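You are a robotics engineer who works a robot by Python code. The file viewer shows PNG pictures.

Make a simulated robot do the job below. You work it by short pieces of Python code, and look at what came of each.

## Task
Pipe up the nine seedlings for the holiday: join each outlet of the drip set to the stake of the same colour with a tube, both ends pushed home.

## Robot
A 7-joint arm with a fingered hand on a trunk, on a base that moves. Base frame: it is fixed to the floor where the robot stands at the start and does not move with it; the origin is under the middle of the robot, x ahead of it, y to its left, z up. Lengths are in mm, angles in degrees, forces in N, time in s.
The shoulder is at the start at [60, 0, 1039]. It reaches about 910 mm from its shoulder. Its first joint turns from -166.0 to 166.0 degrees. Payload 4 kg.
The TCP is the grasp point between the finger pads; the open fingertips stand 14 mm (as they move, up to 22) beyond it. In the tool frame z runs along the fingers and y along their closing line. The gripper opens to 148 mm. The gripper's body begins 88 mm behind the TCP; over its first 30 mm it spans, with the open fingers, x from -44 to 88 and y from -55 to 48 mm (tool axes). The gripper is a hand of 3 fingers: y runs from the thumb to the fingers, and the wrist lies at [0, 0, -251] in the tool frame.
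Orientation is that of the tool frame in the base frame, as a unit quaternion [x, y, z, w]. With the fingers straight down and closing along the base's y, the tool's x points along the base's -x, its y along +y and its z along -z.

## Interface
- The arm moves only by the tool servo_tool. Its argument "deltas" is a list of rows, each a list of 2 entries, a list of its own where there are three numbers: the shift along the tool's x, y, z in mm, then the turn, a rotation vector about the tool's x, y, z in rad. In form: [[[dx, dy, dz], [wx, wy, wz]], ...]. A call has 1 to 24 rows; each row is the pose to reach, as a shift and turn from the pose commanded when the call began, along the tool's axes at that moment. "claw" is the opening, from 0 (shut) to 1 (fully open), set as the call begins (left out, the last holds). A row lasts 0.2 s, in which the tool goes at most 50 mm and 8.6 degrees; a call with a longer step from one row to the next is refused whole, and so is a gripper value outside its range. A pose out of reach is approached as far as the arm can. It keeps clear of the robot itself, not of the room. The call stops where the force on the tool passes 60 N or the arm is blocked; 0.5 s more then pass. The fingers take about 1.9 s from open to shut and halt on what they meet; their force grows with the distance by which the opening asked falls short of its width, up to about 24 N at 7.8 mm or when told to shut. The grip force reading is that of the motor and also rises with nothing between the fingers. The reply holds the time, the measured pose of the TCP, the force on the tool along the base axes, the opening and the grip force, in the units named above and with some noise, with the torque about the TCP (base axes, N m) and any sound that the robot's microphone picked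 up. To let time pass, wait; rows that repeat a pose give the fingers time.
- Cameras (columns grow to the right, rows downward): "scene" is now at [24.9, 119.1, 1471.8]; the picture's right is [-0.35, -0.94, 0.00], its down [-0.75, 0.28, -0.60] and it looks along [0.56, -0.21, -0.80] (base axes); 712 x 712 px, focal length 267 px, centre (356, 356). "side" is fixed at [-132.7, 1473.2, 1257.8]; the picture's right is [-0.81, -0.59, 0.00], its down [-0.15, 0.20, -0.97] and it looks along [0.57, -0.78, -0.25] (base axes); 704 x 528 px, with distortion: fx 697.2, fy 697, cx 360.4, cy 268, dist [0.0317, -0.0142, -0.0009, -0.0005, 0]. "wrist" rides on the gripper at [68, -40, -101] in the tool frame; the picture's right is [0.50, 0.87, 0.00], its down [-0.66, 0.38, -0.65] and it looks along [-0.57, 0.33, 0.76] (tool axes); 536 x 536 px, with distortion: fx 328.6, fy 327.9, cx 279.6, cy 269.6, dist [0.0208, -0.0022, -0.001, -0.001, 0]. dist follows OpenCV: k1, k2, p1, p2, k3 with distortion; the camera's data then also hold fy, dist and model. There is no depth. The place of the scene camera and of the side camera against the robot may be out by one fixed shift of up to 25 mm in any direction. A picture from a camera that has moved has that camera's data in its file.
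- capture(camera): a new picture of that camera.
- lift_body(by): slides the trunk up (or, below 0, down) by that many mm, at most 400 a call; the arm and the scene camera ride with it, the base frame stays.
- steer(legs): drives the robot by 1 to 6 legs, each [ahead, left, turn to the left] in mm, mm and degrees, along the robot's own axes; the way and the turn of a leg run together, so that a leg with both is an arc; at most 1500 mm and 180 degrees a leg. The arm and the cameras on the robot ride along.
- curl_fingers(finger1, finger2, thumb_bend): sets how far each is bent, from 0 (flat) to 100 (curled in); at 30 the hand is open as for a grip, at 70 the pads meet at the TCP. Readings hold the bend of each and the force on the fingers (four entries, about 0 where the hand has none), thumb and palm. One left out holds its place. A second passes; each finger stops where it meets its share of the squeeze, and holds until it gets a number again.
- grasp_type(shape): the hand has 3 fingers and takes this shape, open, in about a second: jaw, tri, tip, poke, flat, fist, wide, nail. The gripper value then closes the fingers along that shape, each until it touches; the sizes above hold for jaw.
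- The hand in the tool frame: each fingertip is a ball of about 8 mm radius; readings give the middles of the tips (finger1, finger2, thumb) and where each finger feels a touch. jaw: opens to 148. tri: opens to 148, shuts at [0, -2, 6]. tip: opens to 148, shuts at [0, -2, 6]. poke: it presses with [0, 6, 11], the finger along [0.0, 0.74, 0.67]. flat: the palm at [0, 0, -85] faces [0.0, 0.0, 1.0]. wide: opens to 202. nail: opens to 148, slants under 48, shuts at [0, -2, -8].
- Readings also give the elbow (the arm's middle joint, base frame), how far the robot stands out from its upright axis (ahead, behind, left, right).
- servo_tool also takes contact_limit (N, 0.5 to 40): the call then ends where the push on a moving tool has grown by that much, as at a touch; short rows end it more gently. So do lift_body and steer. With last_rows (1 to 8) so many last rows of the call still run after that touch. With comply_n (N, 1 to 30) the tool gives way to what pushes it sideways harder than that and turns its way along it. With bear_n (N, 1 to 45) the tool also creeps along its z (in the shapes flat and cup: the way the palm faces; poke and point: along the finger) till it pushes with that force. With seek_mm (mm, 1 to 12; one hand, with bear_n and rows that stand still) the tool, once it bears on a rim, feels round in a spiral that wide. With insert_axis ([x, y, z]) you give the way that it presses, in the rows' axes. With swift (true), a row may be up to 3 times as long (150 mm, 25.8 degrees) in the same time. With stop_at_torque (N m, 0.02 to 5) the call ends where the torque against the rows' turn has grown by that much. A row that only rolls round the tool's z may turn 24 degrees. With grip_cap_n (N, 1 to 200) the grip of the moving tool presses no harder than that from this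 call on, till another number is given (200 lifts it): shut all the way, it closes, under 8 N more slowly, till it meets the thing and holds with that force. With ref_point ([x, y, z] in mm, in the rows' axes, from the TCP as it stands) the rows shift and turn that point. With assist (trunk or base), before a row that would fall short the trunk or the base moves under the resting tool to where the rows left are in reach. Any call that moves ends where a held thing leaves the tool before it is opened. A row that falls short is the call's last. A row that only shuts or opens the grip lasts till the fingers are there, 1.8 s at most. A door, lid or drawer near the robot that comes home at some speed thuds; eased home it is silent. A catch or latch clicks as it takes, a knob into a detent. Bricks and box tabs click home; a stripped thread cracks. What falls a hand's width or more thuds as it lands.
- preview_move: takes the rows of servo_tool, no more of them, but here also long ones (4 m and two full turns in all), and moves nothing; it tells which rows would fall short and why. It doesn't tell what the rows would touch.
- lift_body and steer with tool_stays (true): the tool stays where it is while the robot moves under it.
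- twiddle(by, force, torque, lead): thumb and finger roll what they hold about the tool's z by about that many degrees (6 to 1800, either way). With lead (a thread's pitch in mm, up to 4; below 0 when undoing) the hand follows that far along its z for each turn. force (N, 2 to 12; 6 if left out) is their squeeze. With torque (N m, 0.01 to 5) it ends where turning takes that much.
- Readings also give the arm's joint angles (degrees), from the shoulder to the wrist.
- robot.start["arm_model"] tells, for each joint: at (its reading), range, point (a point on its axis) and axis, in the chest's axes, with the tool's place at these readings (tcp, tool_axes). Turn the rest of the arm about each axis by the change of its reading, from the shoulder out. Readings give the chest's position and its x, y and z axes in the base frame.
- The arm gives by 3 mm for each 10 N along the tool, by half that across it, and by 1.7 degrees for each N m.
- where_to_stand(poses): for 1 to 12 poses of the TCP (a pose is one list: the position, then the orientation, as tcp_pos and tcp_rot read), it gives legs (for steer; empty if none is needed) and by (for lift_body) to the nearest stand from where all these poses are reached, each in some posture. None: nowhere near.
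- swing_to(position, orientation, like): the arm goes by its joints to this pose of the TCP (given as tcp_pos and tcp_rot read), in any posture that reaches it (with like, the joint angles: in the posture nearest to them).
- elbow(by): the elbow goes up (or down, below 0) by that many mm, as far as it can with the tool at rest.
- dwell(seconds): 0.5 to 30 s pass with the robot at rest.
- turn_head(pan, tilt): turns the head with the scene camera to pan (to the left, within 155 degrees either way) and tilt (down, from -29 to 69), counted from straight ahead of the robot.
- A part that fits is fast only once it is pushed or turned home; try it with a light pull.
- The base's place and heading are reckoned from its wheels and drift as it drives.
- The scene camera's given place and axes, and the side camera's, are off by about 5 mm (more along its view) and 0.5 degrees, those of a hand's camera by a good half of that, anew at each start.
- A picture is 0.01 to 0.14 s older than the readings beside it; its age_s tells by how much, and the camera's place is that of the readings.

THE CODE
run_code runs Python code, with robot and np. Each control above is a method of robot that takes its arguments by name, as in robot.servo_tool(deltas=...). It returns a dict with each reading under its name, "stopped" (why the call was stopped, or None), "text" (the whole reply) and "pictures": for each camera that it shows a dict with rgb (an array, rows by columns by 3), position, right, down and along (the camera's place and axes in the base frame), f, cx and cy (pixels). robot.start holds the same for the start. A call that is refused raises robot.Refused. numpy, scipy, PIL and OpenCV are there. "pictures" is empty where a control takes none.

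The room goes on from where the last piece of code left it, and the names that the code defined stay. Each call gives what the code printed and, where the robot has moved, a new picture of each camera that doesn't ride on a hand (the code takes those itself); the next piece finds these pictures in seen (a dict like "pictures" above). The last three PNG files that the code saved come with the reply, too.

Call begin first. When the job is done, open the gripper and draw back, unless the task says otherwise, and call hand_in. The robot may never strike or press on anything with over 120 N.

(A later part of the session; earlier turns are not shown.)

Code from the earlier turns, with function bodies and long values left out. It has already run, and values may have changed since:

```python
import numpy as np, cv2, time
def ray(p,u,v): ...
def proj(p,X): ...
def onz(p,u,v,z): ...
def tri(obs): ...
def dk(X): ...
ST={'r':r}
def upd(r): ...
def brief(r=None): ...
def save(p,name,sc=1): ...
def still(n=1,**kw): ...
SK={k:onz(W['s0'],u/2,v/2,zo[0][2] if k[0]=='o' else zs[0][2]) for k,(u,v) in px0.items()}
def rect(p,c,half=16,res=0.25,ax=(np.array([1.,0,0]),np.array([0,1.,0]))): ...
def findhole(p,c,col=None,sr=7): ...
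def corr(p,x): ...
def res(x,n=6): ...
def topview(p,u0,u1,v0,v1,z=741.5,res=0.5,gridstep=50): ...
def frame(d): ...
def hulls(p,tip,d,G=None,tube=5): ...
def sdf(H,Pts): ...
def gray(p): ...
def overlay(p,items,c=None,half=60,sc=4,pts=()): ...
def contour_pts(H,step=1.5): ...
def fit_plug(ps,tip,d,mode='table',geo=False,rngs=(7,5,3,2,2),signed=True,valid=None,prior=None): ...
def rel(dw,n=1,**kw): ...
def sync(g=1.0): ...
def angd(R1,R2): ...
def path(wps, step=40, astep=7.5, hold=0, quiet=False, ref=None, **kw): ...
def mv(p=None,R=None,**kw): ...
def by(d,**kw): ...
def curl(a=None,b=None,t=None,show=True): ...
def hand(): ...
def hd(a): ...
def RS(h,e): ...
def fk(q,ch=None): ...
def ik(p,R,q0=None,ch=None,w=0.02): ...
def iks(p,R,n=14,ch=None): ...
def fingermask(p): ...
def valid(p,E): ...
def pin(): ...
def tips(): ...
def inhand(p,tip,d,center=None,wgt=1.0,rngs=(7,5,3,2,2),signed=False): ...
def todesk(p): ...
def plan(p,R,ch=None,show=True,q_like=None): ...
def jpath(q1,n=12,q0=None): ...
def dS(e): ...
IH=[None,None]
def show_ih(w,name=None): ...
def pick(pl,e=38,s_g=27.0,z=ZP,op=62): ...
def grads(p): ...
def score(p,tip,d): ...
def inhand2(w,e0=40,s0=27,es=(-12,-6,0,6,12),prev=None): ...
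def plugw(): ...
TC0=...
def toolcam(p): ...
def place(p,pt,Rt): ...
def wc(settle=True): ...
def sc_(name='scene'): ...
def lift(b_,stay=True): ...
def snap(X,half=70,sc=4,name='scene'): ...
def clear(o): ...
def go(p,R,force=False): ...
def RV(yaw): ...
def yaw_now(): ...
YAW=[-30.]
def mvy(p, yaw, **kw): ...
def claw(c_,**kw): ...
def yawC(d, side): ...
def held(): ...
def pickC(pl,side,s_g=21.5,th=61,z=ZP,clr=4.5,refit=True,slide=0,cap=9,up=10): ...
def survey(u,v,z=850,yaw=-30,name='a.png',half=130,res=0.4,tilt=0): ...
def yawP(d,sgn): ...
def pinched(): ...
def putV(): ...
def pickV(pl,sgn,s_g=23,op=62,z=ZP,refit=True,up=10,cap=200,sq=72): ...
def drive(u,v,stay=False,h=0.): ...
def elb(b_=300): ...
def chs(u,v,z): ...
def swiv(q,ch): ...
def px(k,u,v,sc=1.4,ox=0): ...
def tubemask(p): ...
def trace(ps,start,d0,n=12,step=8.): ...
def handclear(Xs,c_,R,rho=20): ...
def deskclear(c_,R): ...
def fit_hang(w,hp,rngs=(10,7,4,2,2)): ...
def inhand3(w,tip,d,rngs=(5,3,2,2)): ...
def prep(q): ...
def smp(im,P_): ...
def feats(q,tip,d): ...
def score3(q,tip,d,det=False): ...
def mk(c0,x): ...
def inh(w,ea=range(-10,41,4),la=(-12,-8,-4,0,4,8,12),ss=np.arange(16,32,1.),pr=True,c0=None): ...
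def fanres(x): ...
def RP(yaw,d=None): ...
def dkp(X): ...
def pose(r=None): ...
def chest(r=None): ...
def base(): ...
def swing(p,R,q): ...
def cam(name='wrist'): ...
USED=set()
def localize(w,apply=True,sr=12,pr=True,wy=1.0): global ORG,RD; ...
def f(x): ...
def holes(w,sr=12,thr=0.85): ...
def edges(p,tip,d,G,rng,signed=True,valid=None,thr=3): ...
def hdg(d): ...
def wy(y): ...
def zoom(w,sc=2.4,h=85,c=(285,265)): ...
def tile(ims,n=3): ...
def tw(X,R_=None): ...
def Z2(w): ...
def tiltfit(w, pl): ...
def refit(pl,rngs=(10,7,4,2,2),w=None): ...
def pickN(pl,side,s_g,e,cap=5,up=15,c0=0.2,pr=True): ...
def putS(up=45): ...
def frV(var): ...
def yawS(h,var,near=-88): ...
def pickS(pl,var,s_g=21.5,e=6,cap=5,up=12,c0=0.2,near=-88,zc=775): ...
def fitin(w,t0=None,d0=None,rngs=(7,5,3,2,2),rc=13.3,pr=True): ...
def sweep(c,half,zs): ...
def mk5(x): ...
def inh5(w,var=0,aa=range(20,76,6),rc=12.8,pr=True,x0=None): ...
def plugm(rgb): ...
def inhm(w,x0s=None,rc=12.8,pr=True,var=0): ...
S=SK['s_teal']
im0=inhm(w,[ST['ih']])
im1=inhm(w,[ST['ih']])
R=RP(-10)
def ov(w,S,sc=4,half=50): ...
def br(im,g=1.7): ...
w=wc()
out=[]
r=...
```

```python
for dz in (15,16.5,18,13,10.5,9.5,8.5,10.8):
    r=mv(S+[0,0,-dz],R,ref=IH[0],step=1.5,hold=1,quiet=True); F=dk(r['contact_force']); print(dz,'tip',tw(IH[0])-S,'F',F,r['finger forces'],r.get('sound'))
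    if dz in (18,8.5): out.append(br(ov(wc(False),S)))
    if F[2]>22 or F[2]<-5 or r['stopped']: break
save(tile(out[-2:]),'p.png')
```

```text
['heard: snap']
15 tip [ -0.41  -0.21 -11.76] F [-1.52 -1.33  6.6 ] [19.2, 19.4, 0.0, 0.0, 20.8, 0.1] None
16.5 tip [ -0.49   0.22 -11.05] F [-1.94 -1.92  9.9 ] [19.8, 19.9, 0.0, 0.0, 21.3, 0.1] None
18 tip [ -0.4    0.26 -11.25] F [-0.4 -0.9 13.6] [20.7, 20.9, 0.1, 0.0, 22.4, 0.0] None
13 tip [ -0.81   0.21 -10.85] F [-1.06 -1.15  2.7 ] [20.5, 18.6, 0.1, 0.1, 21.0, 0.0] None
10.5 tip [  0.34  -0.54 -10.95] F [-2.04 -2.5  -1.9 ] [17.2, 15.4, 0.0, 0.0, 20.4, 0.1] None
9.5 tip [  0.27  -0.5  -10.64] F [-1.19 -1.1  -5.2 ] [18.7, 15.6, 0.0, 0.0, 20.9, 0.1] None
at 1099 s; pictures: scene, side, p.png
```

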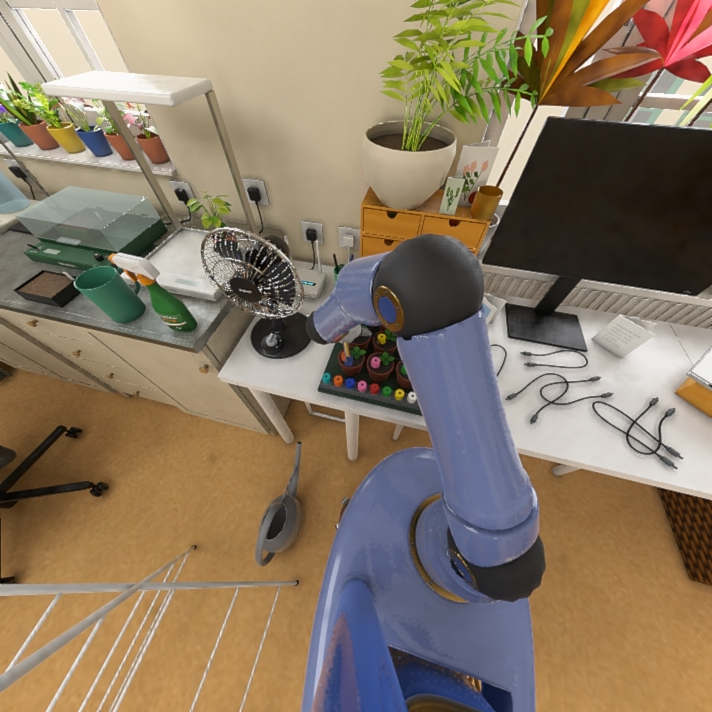

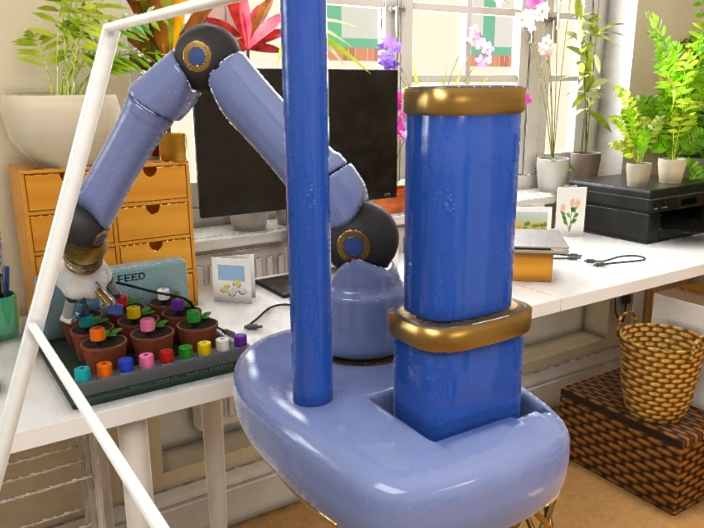

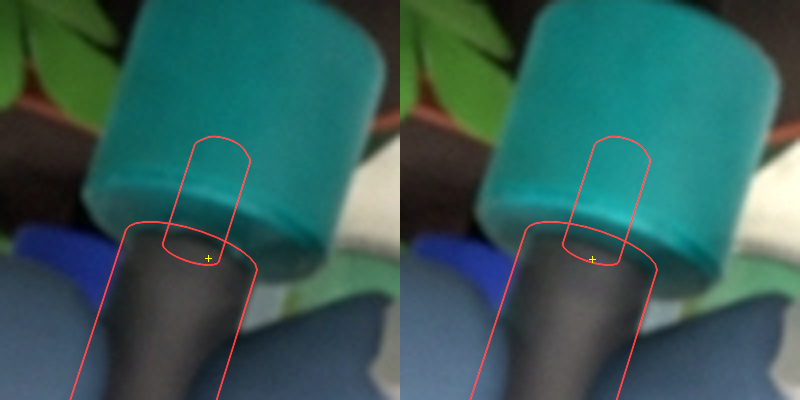

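```python
mv(S+[0,0,-12],R,ref=IH[0],step=1.5,quiet=True)
claw(0.27,grip_cap_n=200); sync(); hand()
USED.add('s_teal')
r=by(-25*R[:,2],step=8,contact_limit=3,quiet=True)
r=by(-35*R[:,2]+[0,0,20],step=15,quiet=True)
w0=cam('wrist')
mv(np.array([600,1040,950.]),RV(-10),quiet=True); YAW[0]=-10
survey(540,800,z=880,yaw=-30)
save(w0,'w.png')
```

```text
tips [[24.0, 13.7, -8.3], [-24.1, 14.6, -7.8], [0.1, -28.7, -8.2]] ff [0.0, 0.1, 0.0, 0.0, 0.0, 0.0] gf 0.0 touch None F [-0.14  0.91  1.4 ]
OFF [3.84 0.03 4.89] 0.3320538940281664 head pan, tilt: [14.9, 55.1]
t 1108.1 pos [478.57 800.03 884.89] F [-1.11  0.11  0.6 ] w 116.1 gf 0.1 q [12, 3, 16, 137, -1, 40, -56] stop off
at 1109 s; pictures: scene, side, a.png, w.png
```

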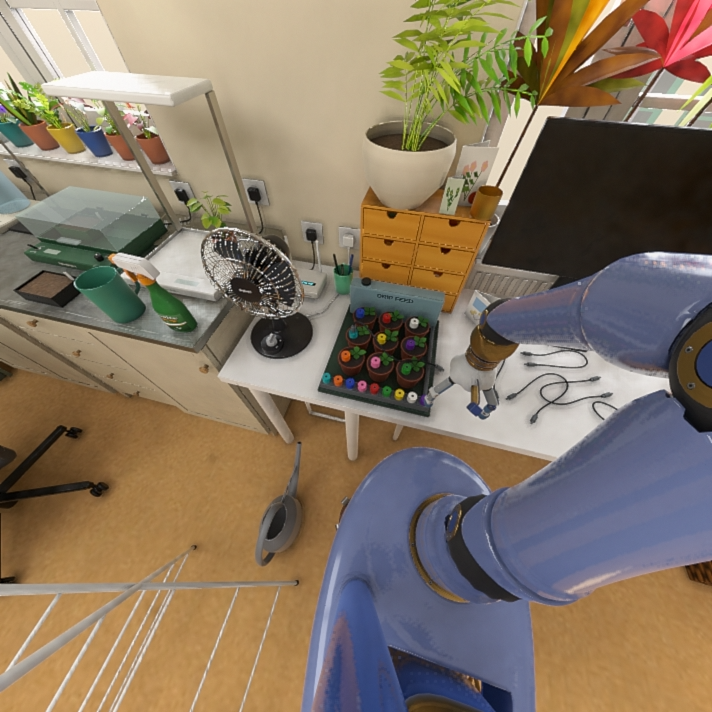

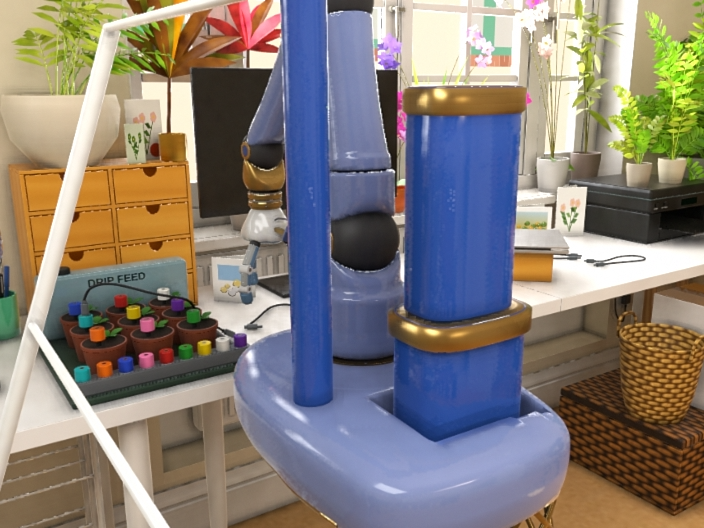

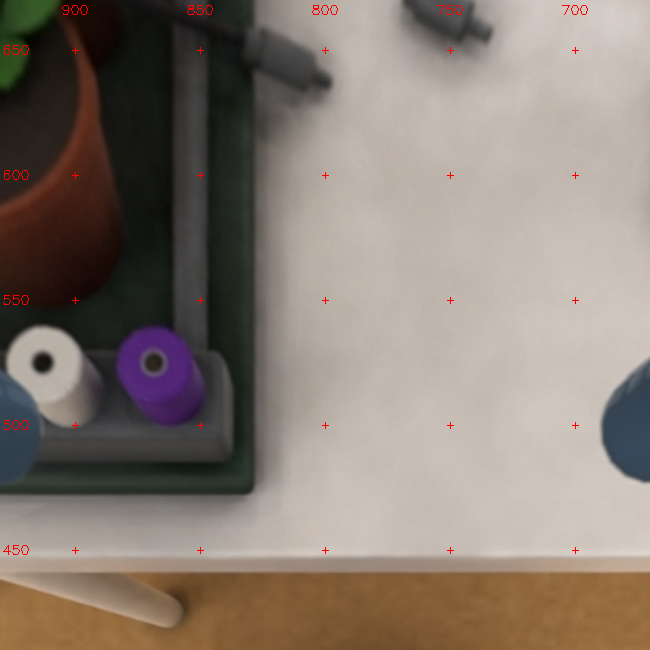

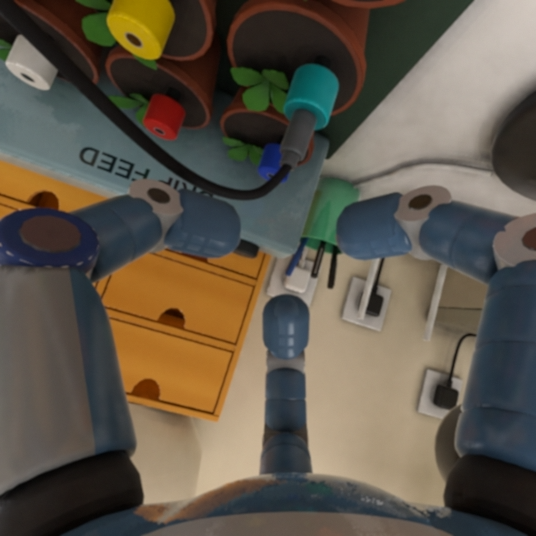

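```python
mvy([580,790,830],-30,quiet=True,claw=0.6); w1=wc(); localize(w1)
mvy([610,780,830],-130,quiet=True); w2=wc(); localize(w2)
save(np.hstack([w1['rgb'],w2['rgb']]),'w.png',1.5)
save(snap([620,830,760],half=60,sc=5,name='side'),'d.png')
```

```text
no holes
no holes
at 1115 s; pictures: scene, side, w.png, d.png
```

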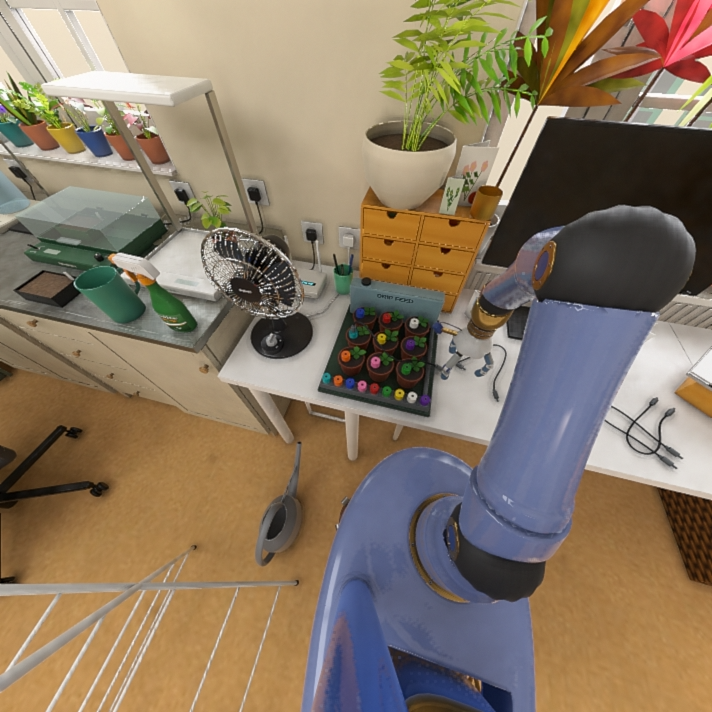

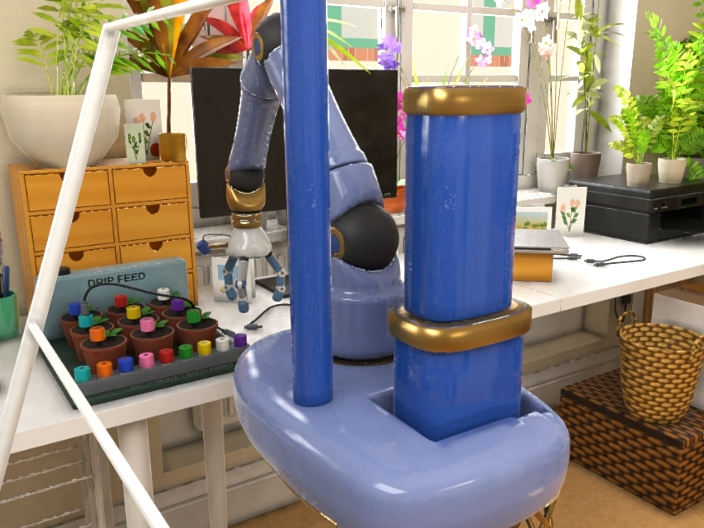

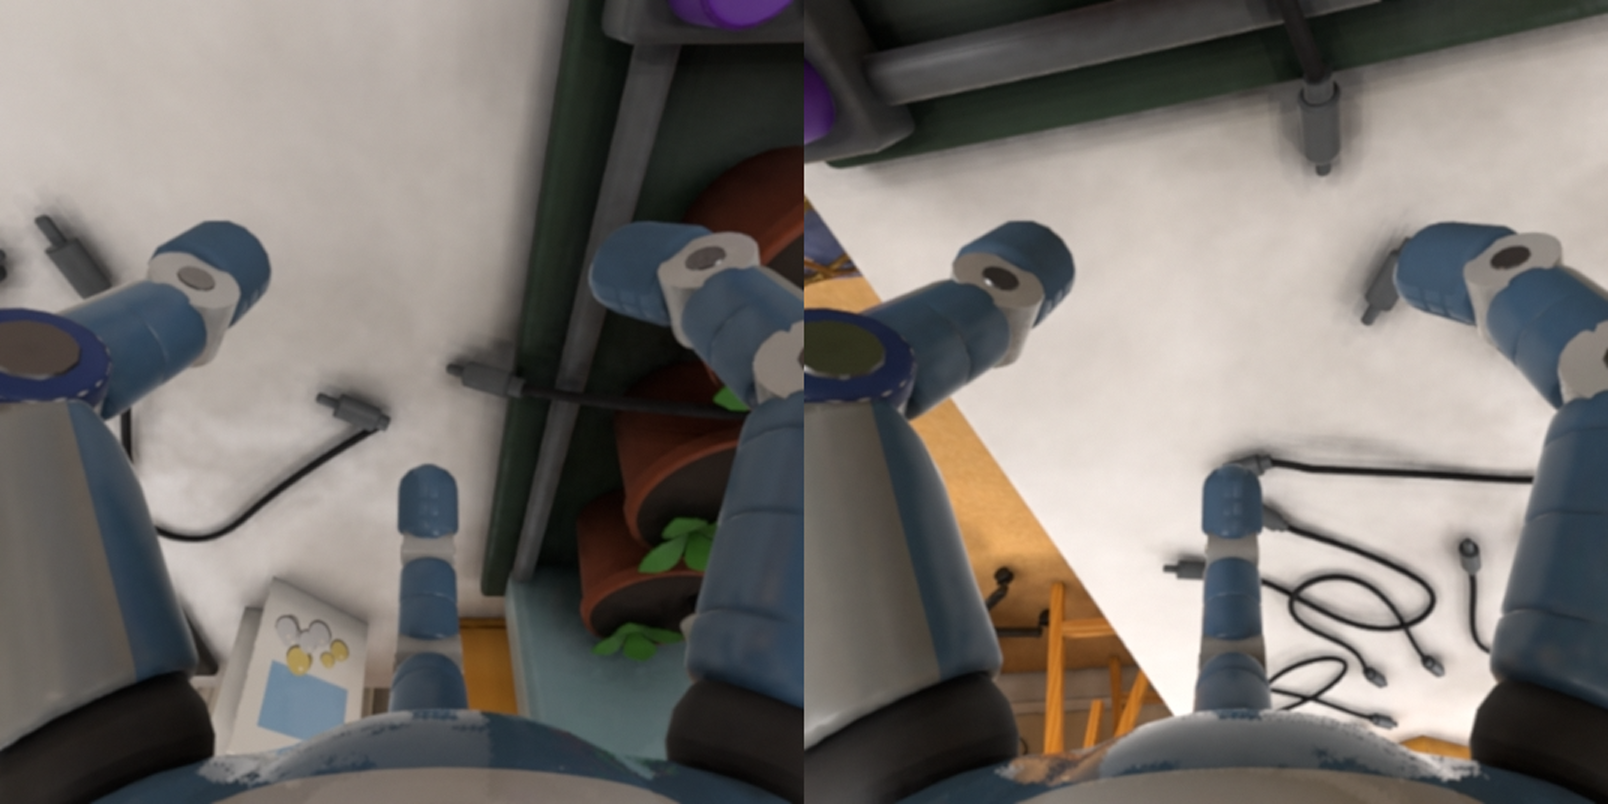

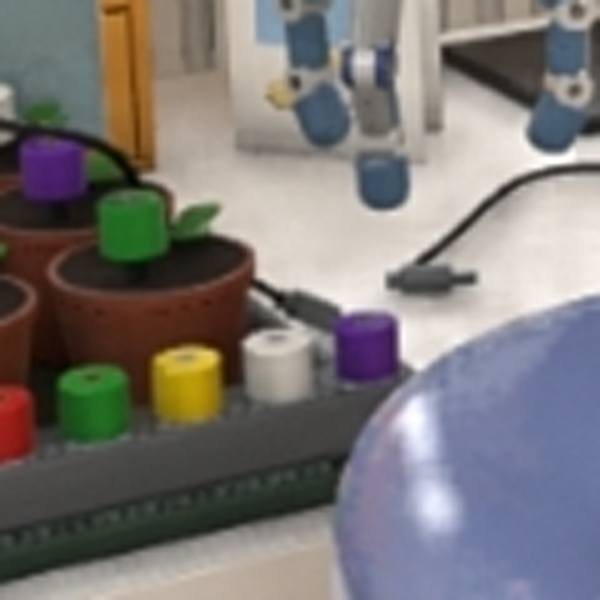

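```python
A=tri([(w1,298,247),(w2,346,117)]); B=tri([(w1,348,257),(w2,343,58)]); print(A,B)
A=A[0] if isinstance(A,tuple) else A; B=B[0] if isinstance(B,tuple) else B
d=(A-B)/np.linalg.norm(A-B)
pl=fit_plug([w1,w2],A,d,mode='free',valid=valid,rngs=(5,3,2,2)); print(pl,hdg(pl[1]),np.degrees(np.arcsin(-pl[1][2])))
tr=trace([w1,w2],pl[0]-38.6*pl[1],-pl[1],n=6); print(tr)
save(tile([overlay(w1,[pl[:2]],half=50,sc=5,pts=tr),overlay(w2,[pl[:2]],half=50,sc=5,pts=tr)]),'p.png')
```

```text
(array([642.44, 798.27, 740.6 ]), [0.0, 0.0]) (array([638.94, 829.64, 757.66]), [1.6, 1.6])
(array([642.91, 799.04, 737.29]), array([ 0.1 , -0.84, -0.54]), array([10.8 , 32.3 , 38.6 ,  2.75,  6.4 ,  4.2 ]), (0.26, [54, 88])) -83.2691262211473 32.457642460577944
[[639.09 831.39 758.  ]
 [633.54 835.64 761.88]
 [629.26 839.95 767.1 ]
 [626.06 842.61 773.92]
 [624.01 844.31 781.47]
 [621.57 845.57 788.98]
 [619.13 846.42 796.55]]
at 1115 s; pictures: p.png
```

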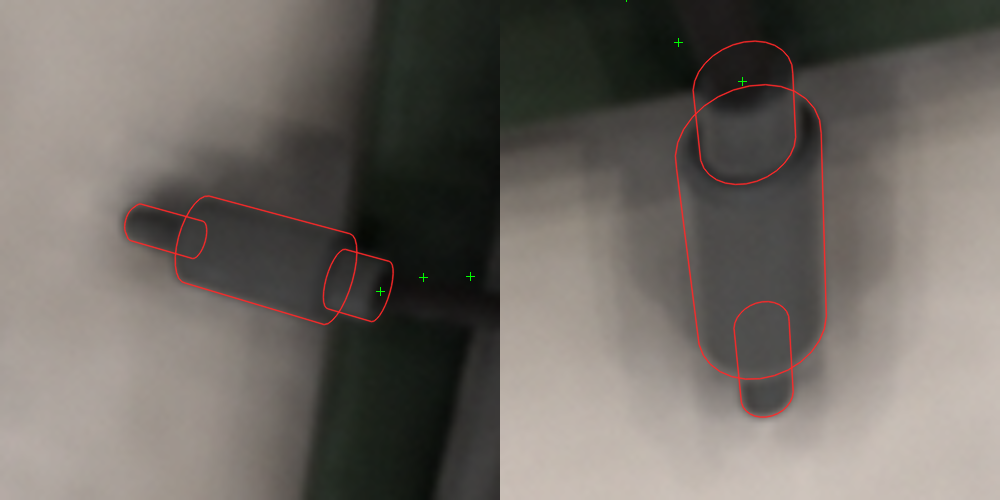

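```python
def vz(obs):
    A=[];b=[]
    for p,u,v in obs:
        o,d=ray(p,u,v); n=np.array([d[2],-d[1]]); n/=np.linalg.norm(n); A.append(n); b.append(n@o[1:])
    return np.linalg.lstsq(np.array(A),np.array(b),rcond=None)[0]
print('pipe',vz([(w1,612/1.5,230/1.5),(w1,545/1.5,490/1.5),(w2,96/1.5,78/1.5),(w2,396/1.5,22/1.5)]))
print('rim foot',onz(w1,545/1.5,150/1.5,736),onz(w1,497/1.5,480/1.5,736))
for z in (742,746,750,754): print(z,onz(w2,196/1.5,141/1.5,z),onz(w2,646/1.5,48/1.5,z))
save(np.hstack([cv2.resize(w1['rgb'][100:300,300:480],None,fx=3,fy=3,interpolation=cv2.INTER_CUBIC),cv2.resize(w2['rgb'][0:200,0:260],None,fx=3,fy=3,interpolation=cv2.INTER_CUBIC)]).astype(float).__mul__(2.2).clip(0,255).astype(np.uint8),'p.png')
```

```text
pipe [849.71 766.04]
rim foot [547.63 829.88 736.  ] [727.5  831.37 736.  ]
742 [534.86 827.76 742.  ] [681.21 828.5  742.  ]
746 [536.67 828.42 746.  ] [679.86 829.15 746.  ]
750 [538.48 829.08 750.  ] [678.51 829.79 750.  ]
754 [540.29 829.75 754.  ] [677.15 830.44 754.  ]
at 1115 s; pictures: p.png
```

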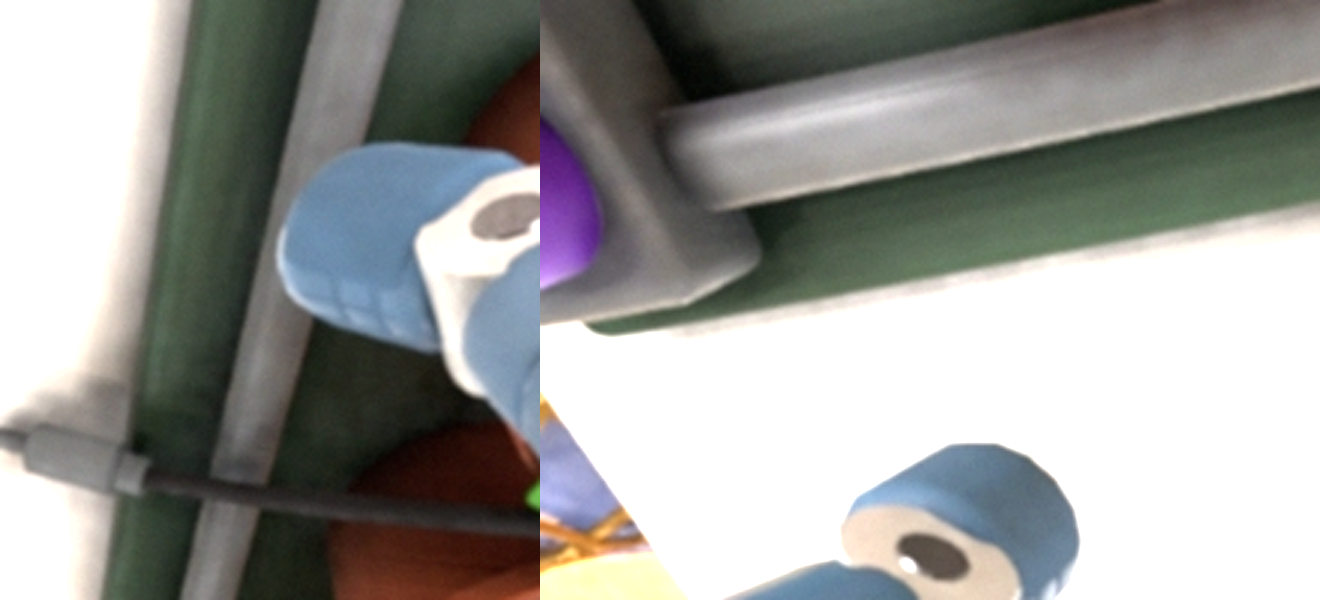

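```python
mvy([600,860,960],-90,quiet=True,claw=0.7); mvy([600,990,960],-40,quiet=True)
w1=wc(); localize(w1); sd=cam('side')
save(w1,'w.png',1.5); save(snap([630,1000,850],half=80,sc=4,name='side'),'d.png'); print(proj(sd,[630,1000,850]))
```

```text
loc n 7 shift [-0.59 -0.1  -1.32 -0.16] res 0.37
[137.91 301.85]
at 1119 s; pictures: scene, side, w.png, d.png
```

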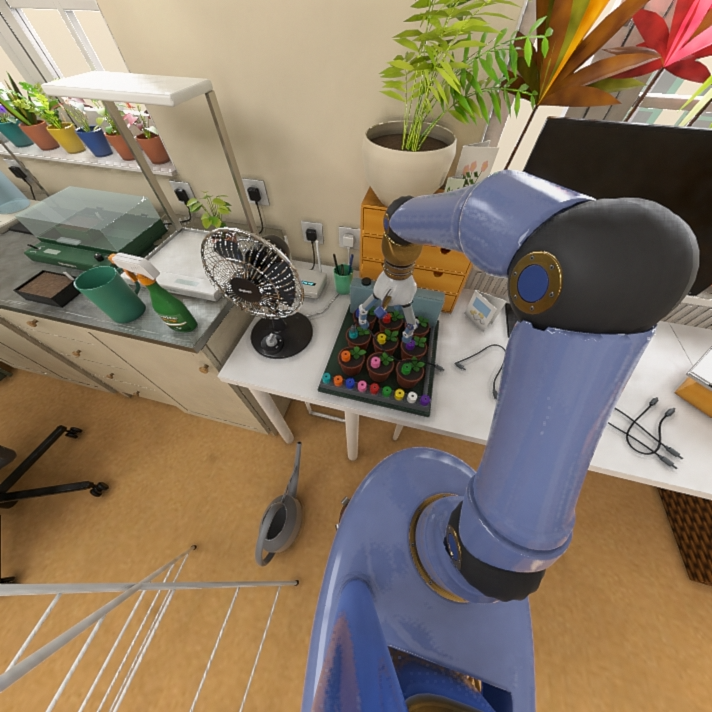

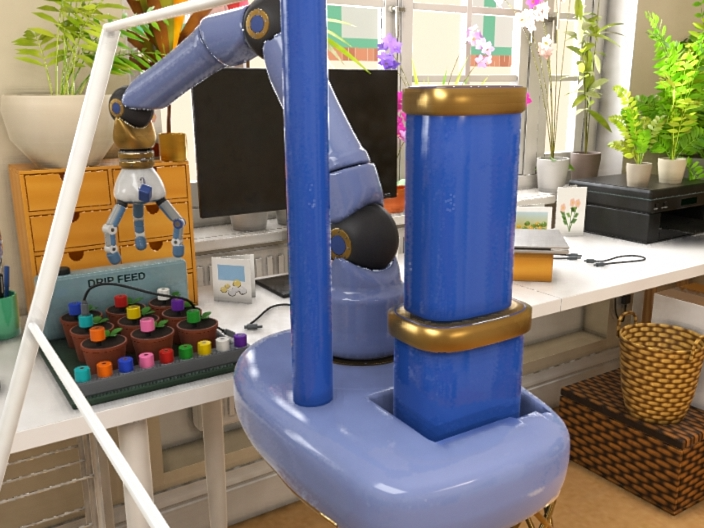

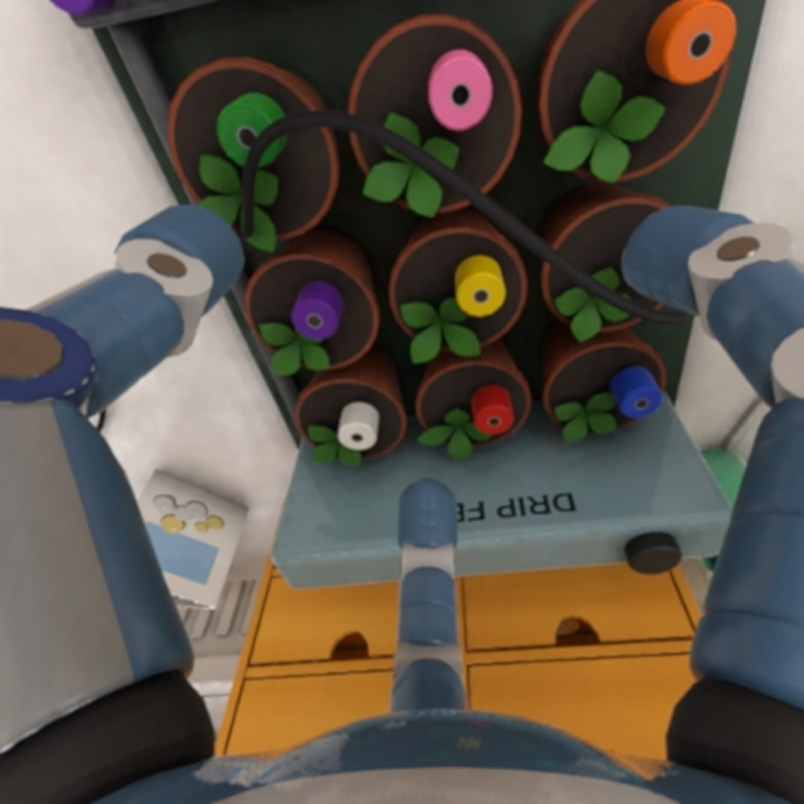

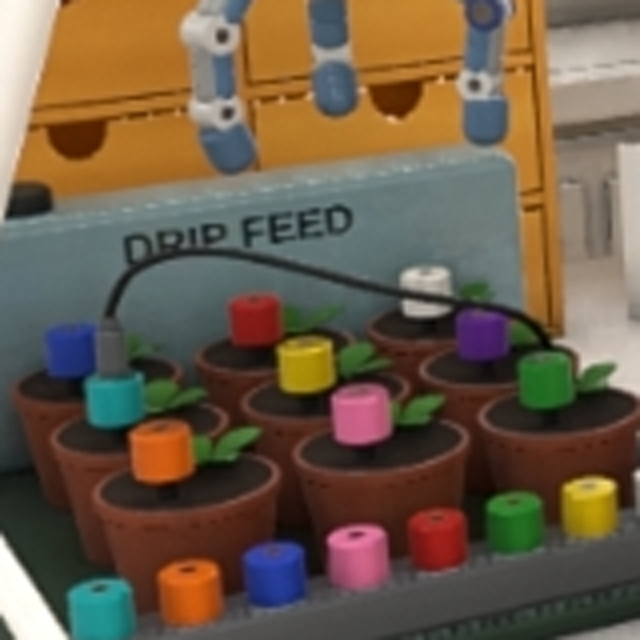

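```python
def dens(P_,n=12):
    P_=np.array(P_,float); return np.vstack([np.linspace(a,b,n,endpoint=False) for a,b in zip(P_[:-1],P_[1:])]+[P_[-1:]])
def tube3(p1,L1,p2,L2):
    D=dens(L2); out=[]
    for u,v in L1:
        c=[tri([(p1,u,v),(p2,a,b)]) for a,b in D]; e=[sum(x[1]) for x in c]; j=int(np.argmin(e)); out.append(np.r_[c[j][0],e[j]])
    return np.array(out)
L1=np.array([(690,318),(650,315),(600,292),(550,258),(500,218),(450,180),(400,145),(350,123),(310,120),(270,135),(252,165),(248,200)])/1.5
L2=np.array([(110,320),(117,290),(140,265),(190,252),(250,257),(320,275),(400,293),(480,308),(530,325),(548,350)])/4+[57,221]-0.4
T3=tube3(w1,L1,sd,L2); print(T3)
```

```text
[[ 644.65 1087.83  878.93    1.4 ]
 [ 630.88 1066.21  893.74    0.  ]
 [ 617.11 1046.94  895.13    0.4 ]
 [ 602.22 1029.83  892.51    1.  ]
 [ 586.93 1013.78  887.9     0.8 ]
 [ 572.93  998.11  883.74    0.2 ]
 [ 560.7   983.74  880.07    0.4 ]
 [ 552.57  968.54  875.93    0.2 ]
 [ 550.32  954.54  871.03    0.2 ]
 [ 554.    936.95  861.72    0.  ]
 [ 564.37  923.2   852.19    0.2 ]
 [ 581.59  909.6   834.11    1.2 ]]
at 1119 s; pictures: none, as the robot has not moved
```

```python
upd(robot.grasp_type(shape='jaw')); claw(0.32,grip_cap_n=6)
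R=RV(59); ref=np.array([0,-6,-9.]); X=T3[6,:3]
mvy(X+[0,0,50]-R@ref,59,quiet=True)
r=mv(X,R,ref=ref,step=10,contact_limit=3,quiet=True); z0=zoom(cam('wrist'),1.5,120)
claw(0); upd(robot.dwell(seconds=0.5)); hand()
by([0,0,40],step=10,quiet=True); z1=zoom(cam('wrist'),1.5,120); brief()
r=mvy([560,1000,1050],45,step=20,contact_limit=4); z2=cam('wrist')
save(tile([z0,z1]),'p.png'); save(z2,'w.png')
```

```text
tips [[5.8, 4.0, 5.4], [-6.3, 2.8, 7.4], [0.9, -6.9, 5.9]] ff [0.0, 0.0, 0.1, 0.1, 0.0, 0.0] gf 6.2 touch None F [-0.06 -0.13 -0.3 ]
t 1132.4 pos [554.68 988.01 910.02] F [ 0.52  0.31 -0.3 ] w 0.0 gf 5.5 q [-5, 21, 29, 110, -13, 52, -109] stop None 
t 1136.6 pos [557.3  992.88 967.42] F [ 0.67  0.48 -2.1 ] w 0.0 gf 5.9 q [-5, 16, 30, 104, -9, 62, -106] stop stopped in row 4: the force on the tool changed by as much as was asked; the commanded pose now lies on the row's line, as far along as the tool got
at 1137 s; pictures: scene, side, p.png, w.png
```

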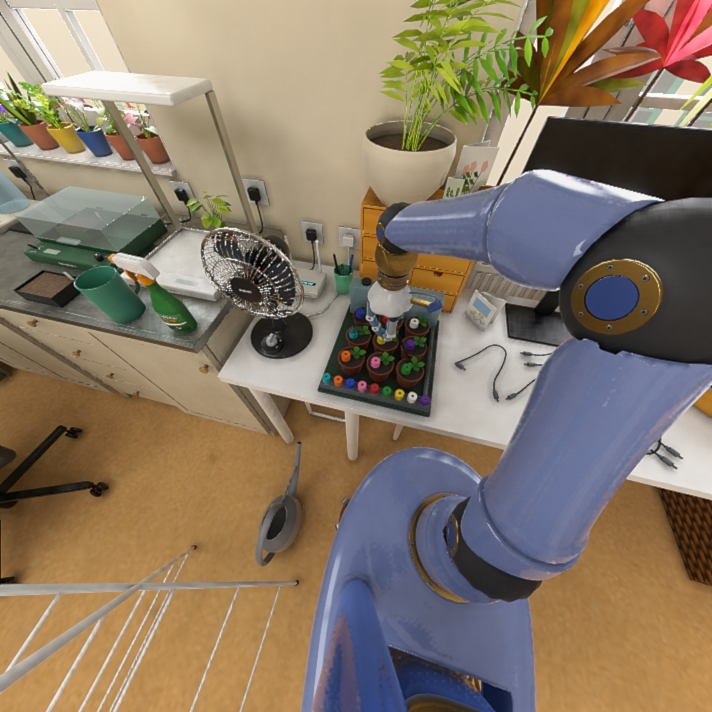

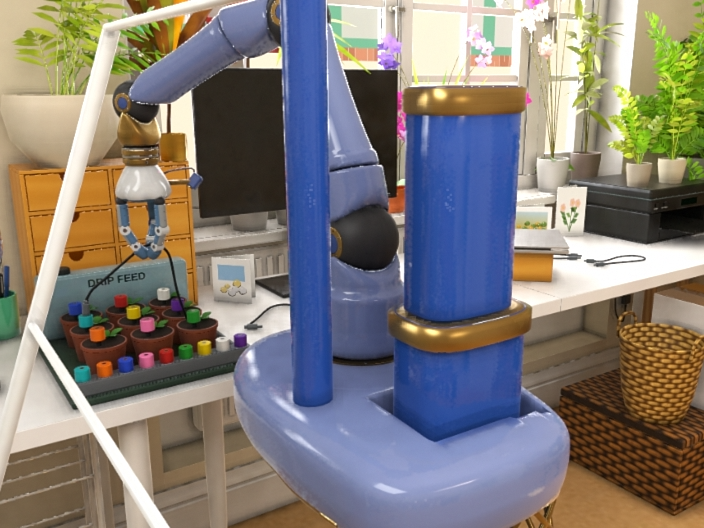

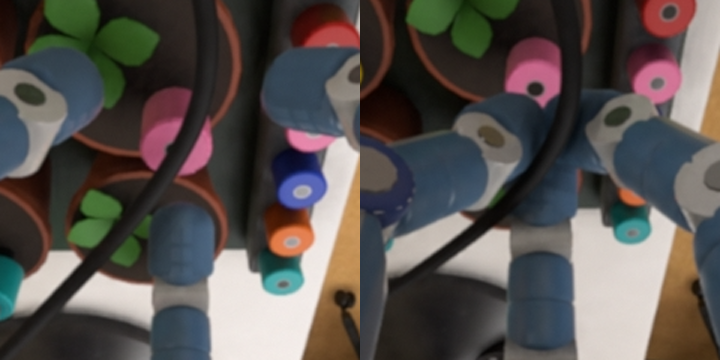

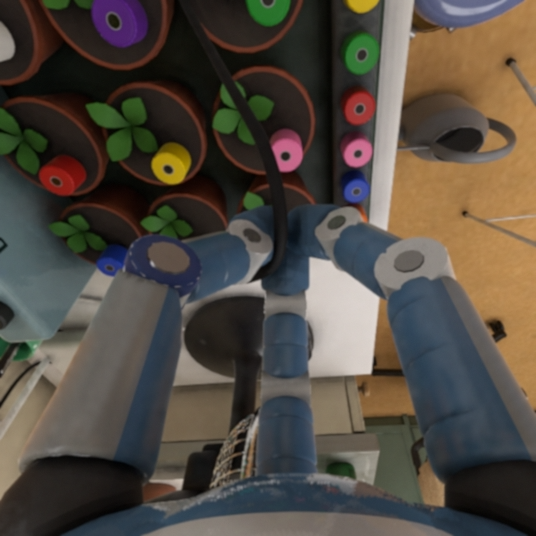

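```python
upd(robot.dwell(seconds=1)); hand(); print(ST['r']['mean force'])
save(tile([br(snap([600,940,840],half=55,sc=6,name='scene'),1.3),snap([600,960,870],half=66,sc=5,name='side')]),'p.png')
```

```text
tips [[6.2, 3.4, 5.9], [-5.6, 3.2, 7.0], [0.9, -6.9, 5.9]] ff [0.0, 0.0, 0.0, 0.1, 0.0, 0.1] gf 6.3 touch None F [ 1.05  0.62 -1.9 ]
[1.42, 0.09, -1.74]
at 1138 s; pictures: scene, side, p.png
```

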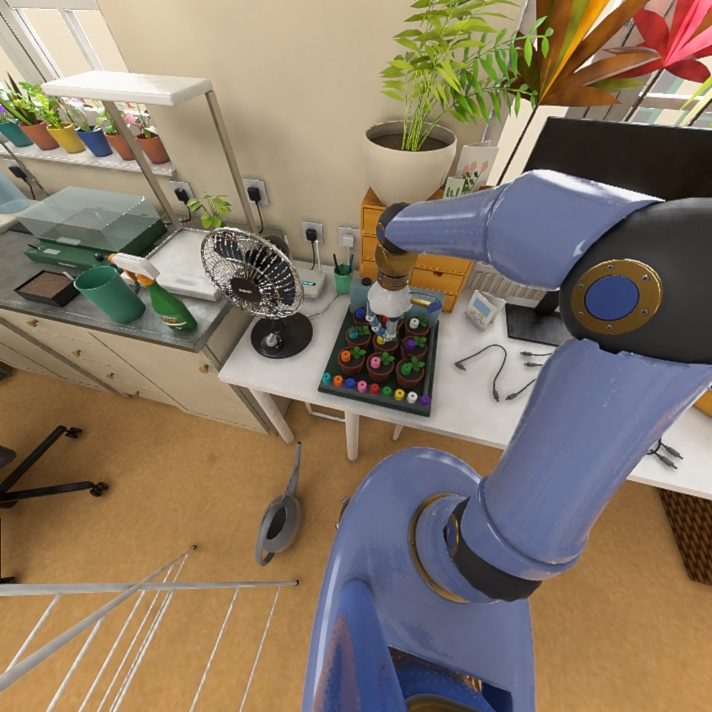

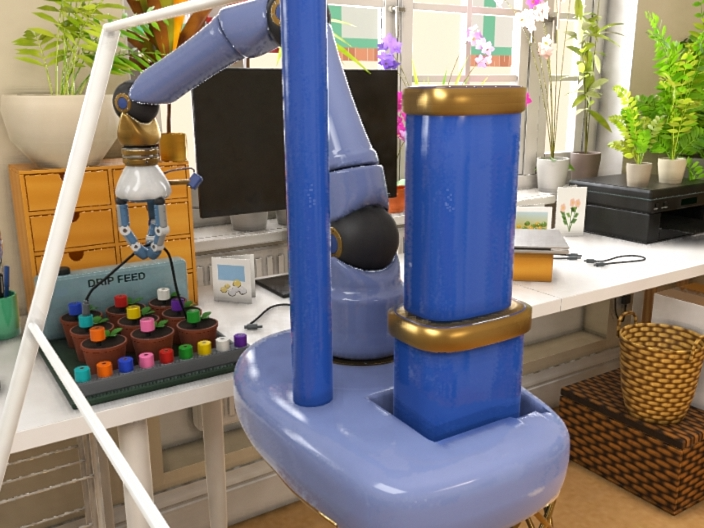

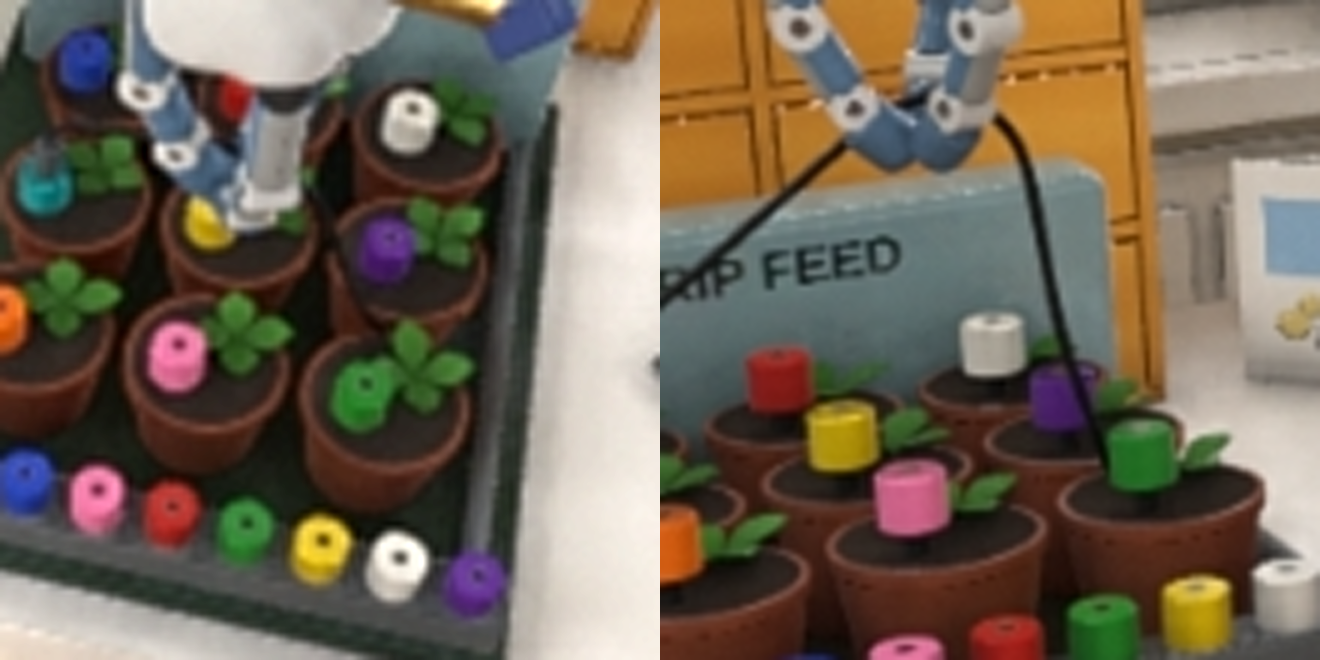

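```python
sync(); by([10,-5,-35],step=10,quiet=True); print(dk(ST['r']['contact_force']))
r=mvy([600,915,905],60,step=12,contact_limit=3)
w=wc(); save(br(w['rgb'],1.4),'w.png',1.5)
```

```text
[0.32 0.01 0.1 ]
t 1142.7 pos [601.2  916.25 907.32] F [ 0.37  1.54 -0.9 ] w 0.0 gf 6.1 q [4, 23, 27, 107, -13, 53, -122] stop None
at 1143 s; pictures: scene, side, w.png
```

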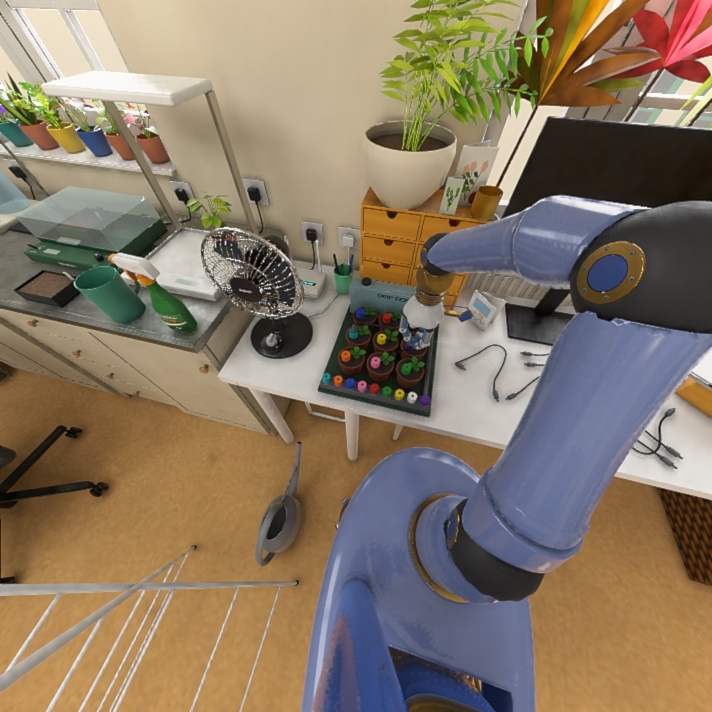

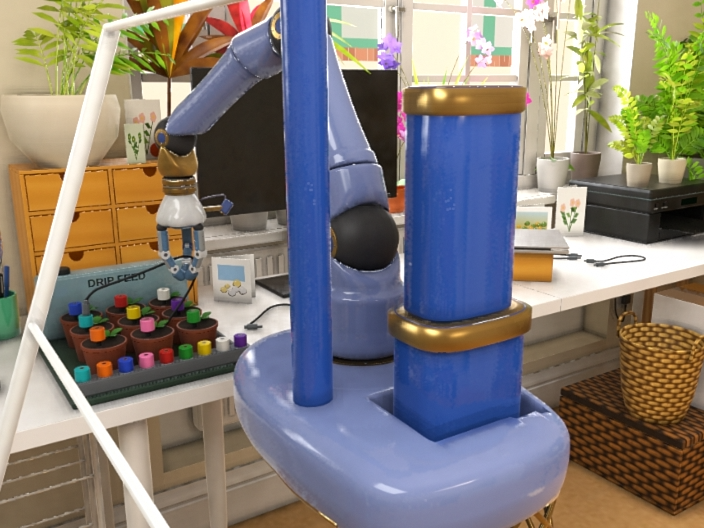

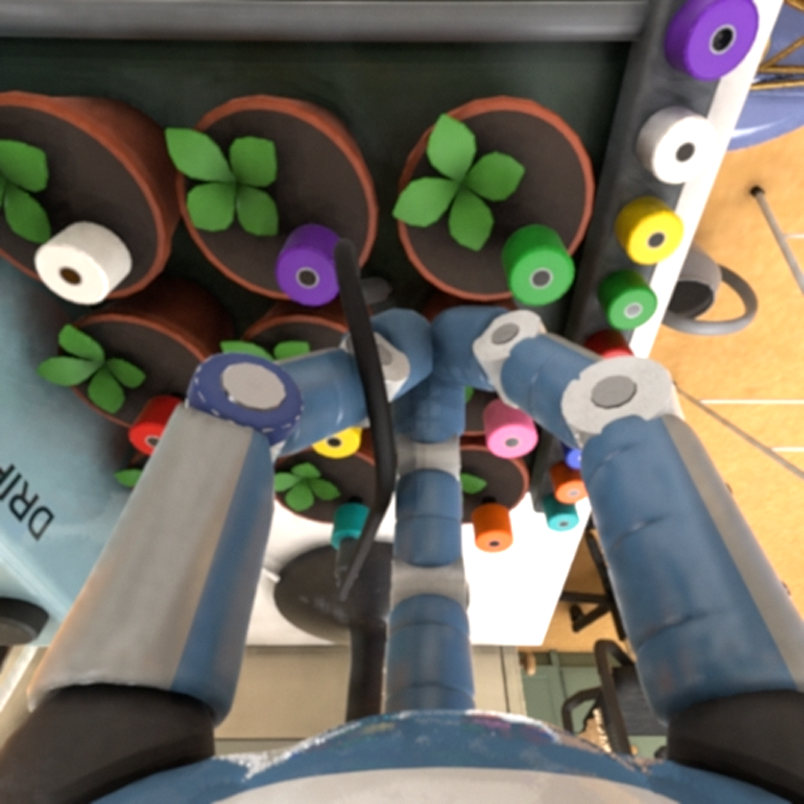

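```python
r=mvy([590,975,930],60,step=12,contact_limit=2.5)
if not r['stopped']: r=mvy([592,980,1040],60,step=12,contact_limit=2.5)
w=wc(); save(br(w['rgb'],1.2),'w.png'); save(snap([600,960,920],half=100,sc=3,name='side'),'d.png')
```

```text
t 1146.2 pos [588.75 974.48 929.82] F [-0.49 -0.4  -0.3 ] w 0.0 gf 6.5 q [-2, 23, 29, 103, -13, 57, -114] stop None 
t 1151.2 pos [ 590.48  979.44 1033.72] F [1.27 0.6  0.1 ] w 0.0 gf 5.3 q [-2, 17, 31, 91, -9, 74, -117] stop stopped in row 10: the force on the tool changed by as much as was asked; the commanded pose now lies on the row's line, as far along as the tool got
at 1152 s; pictures: scene, side, w.png, d.png
```

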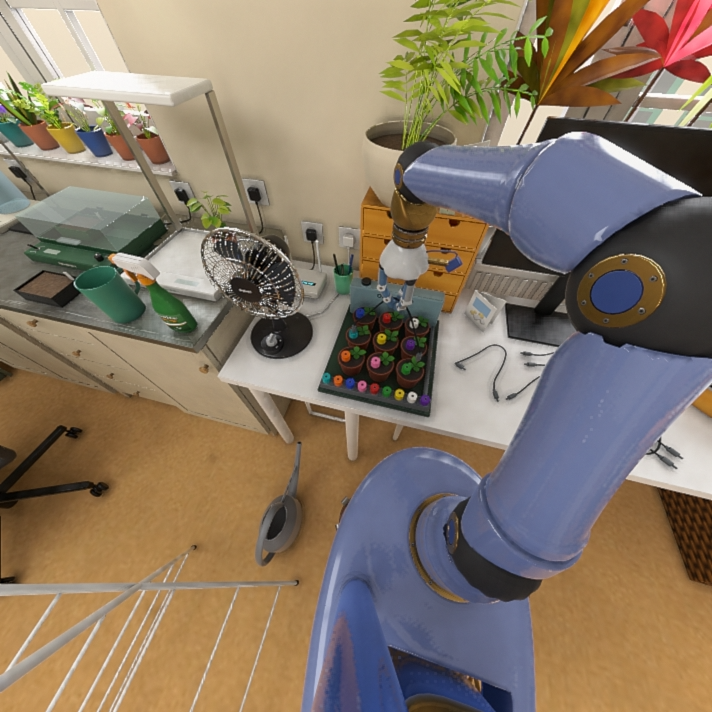

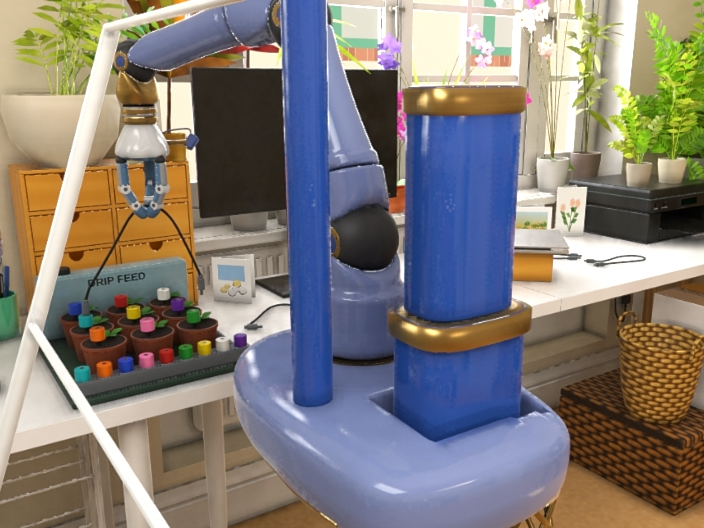

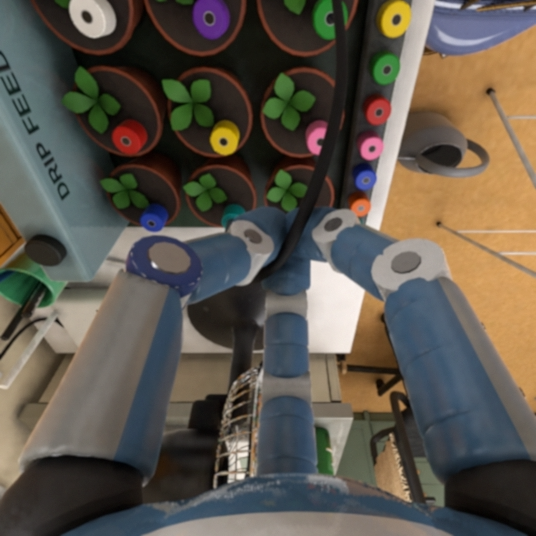

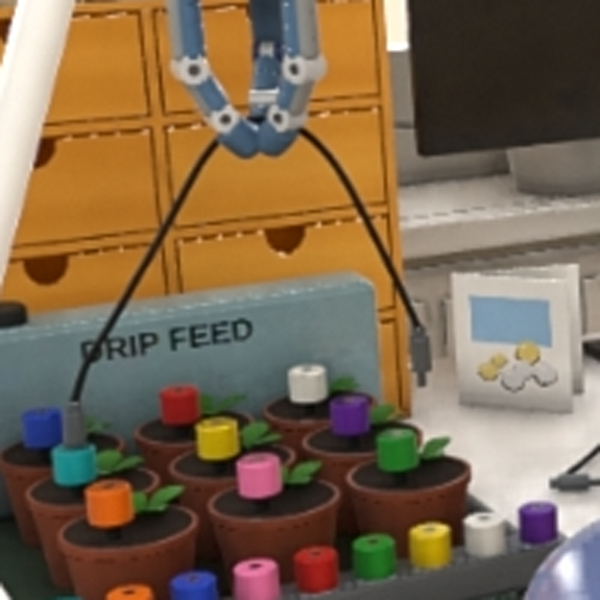

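```python
for p_,y_ in (([520,1030,1005],25),([485,1120,965],-8),([465,1140,880],-15),([465,1142,835],-15)):
    r=mvy(p_,y_,step=20,quiet=True); print(dk(r['contact_force']))
    if r['stopped']: break
brief(); z0=snap([480,1130,780],half=100,sc=3,name='side')
claw(0.5,grip_cap_n=200); by([0,0,70],step=15,quiet=True); upd(robot.dwell(seconds=1.5))
w=wc(); save(br(w['rgb'],1.2),'w.png'); save(tile([z0,snap([480,1130,780],half=100,sc=3,name='side')]),'d.png')
```

```text
[ 0.27 -0.97 -0.4 ]
[ 0.09  0.04 -0.3 ]
[-0.99 -0.49 -0.1 ]
[ 0.54 -0.01  0.3 ]
t 1158.8 pos [ 468.58 1141.91  833.72] F [ 0.54 -0.01  0.3 ] w 0.0 gf 5.9 q [-35, 33, 22, 106, -17, 44, -10] stop None
at 1166 s; pictures: scene, side, w.png, d.png
```

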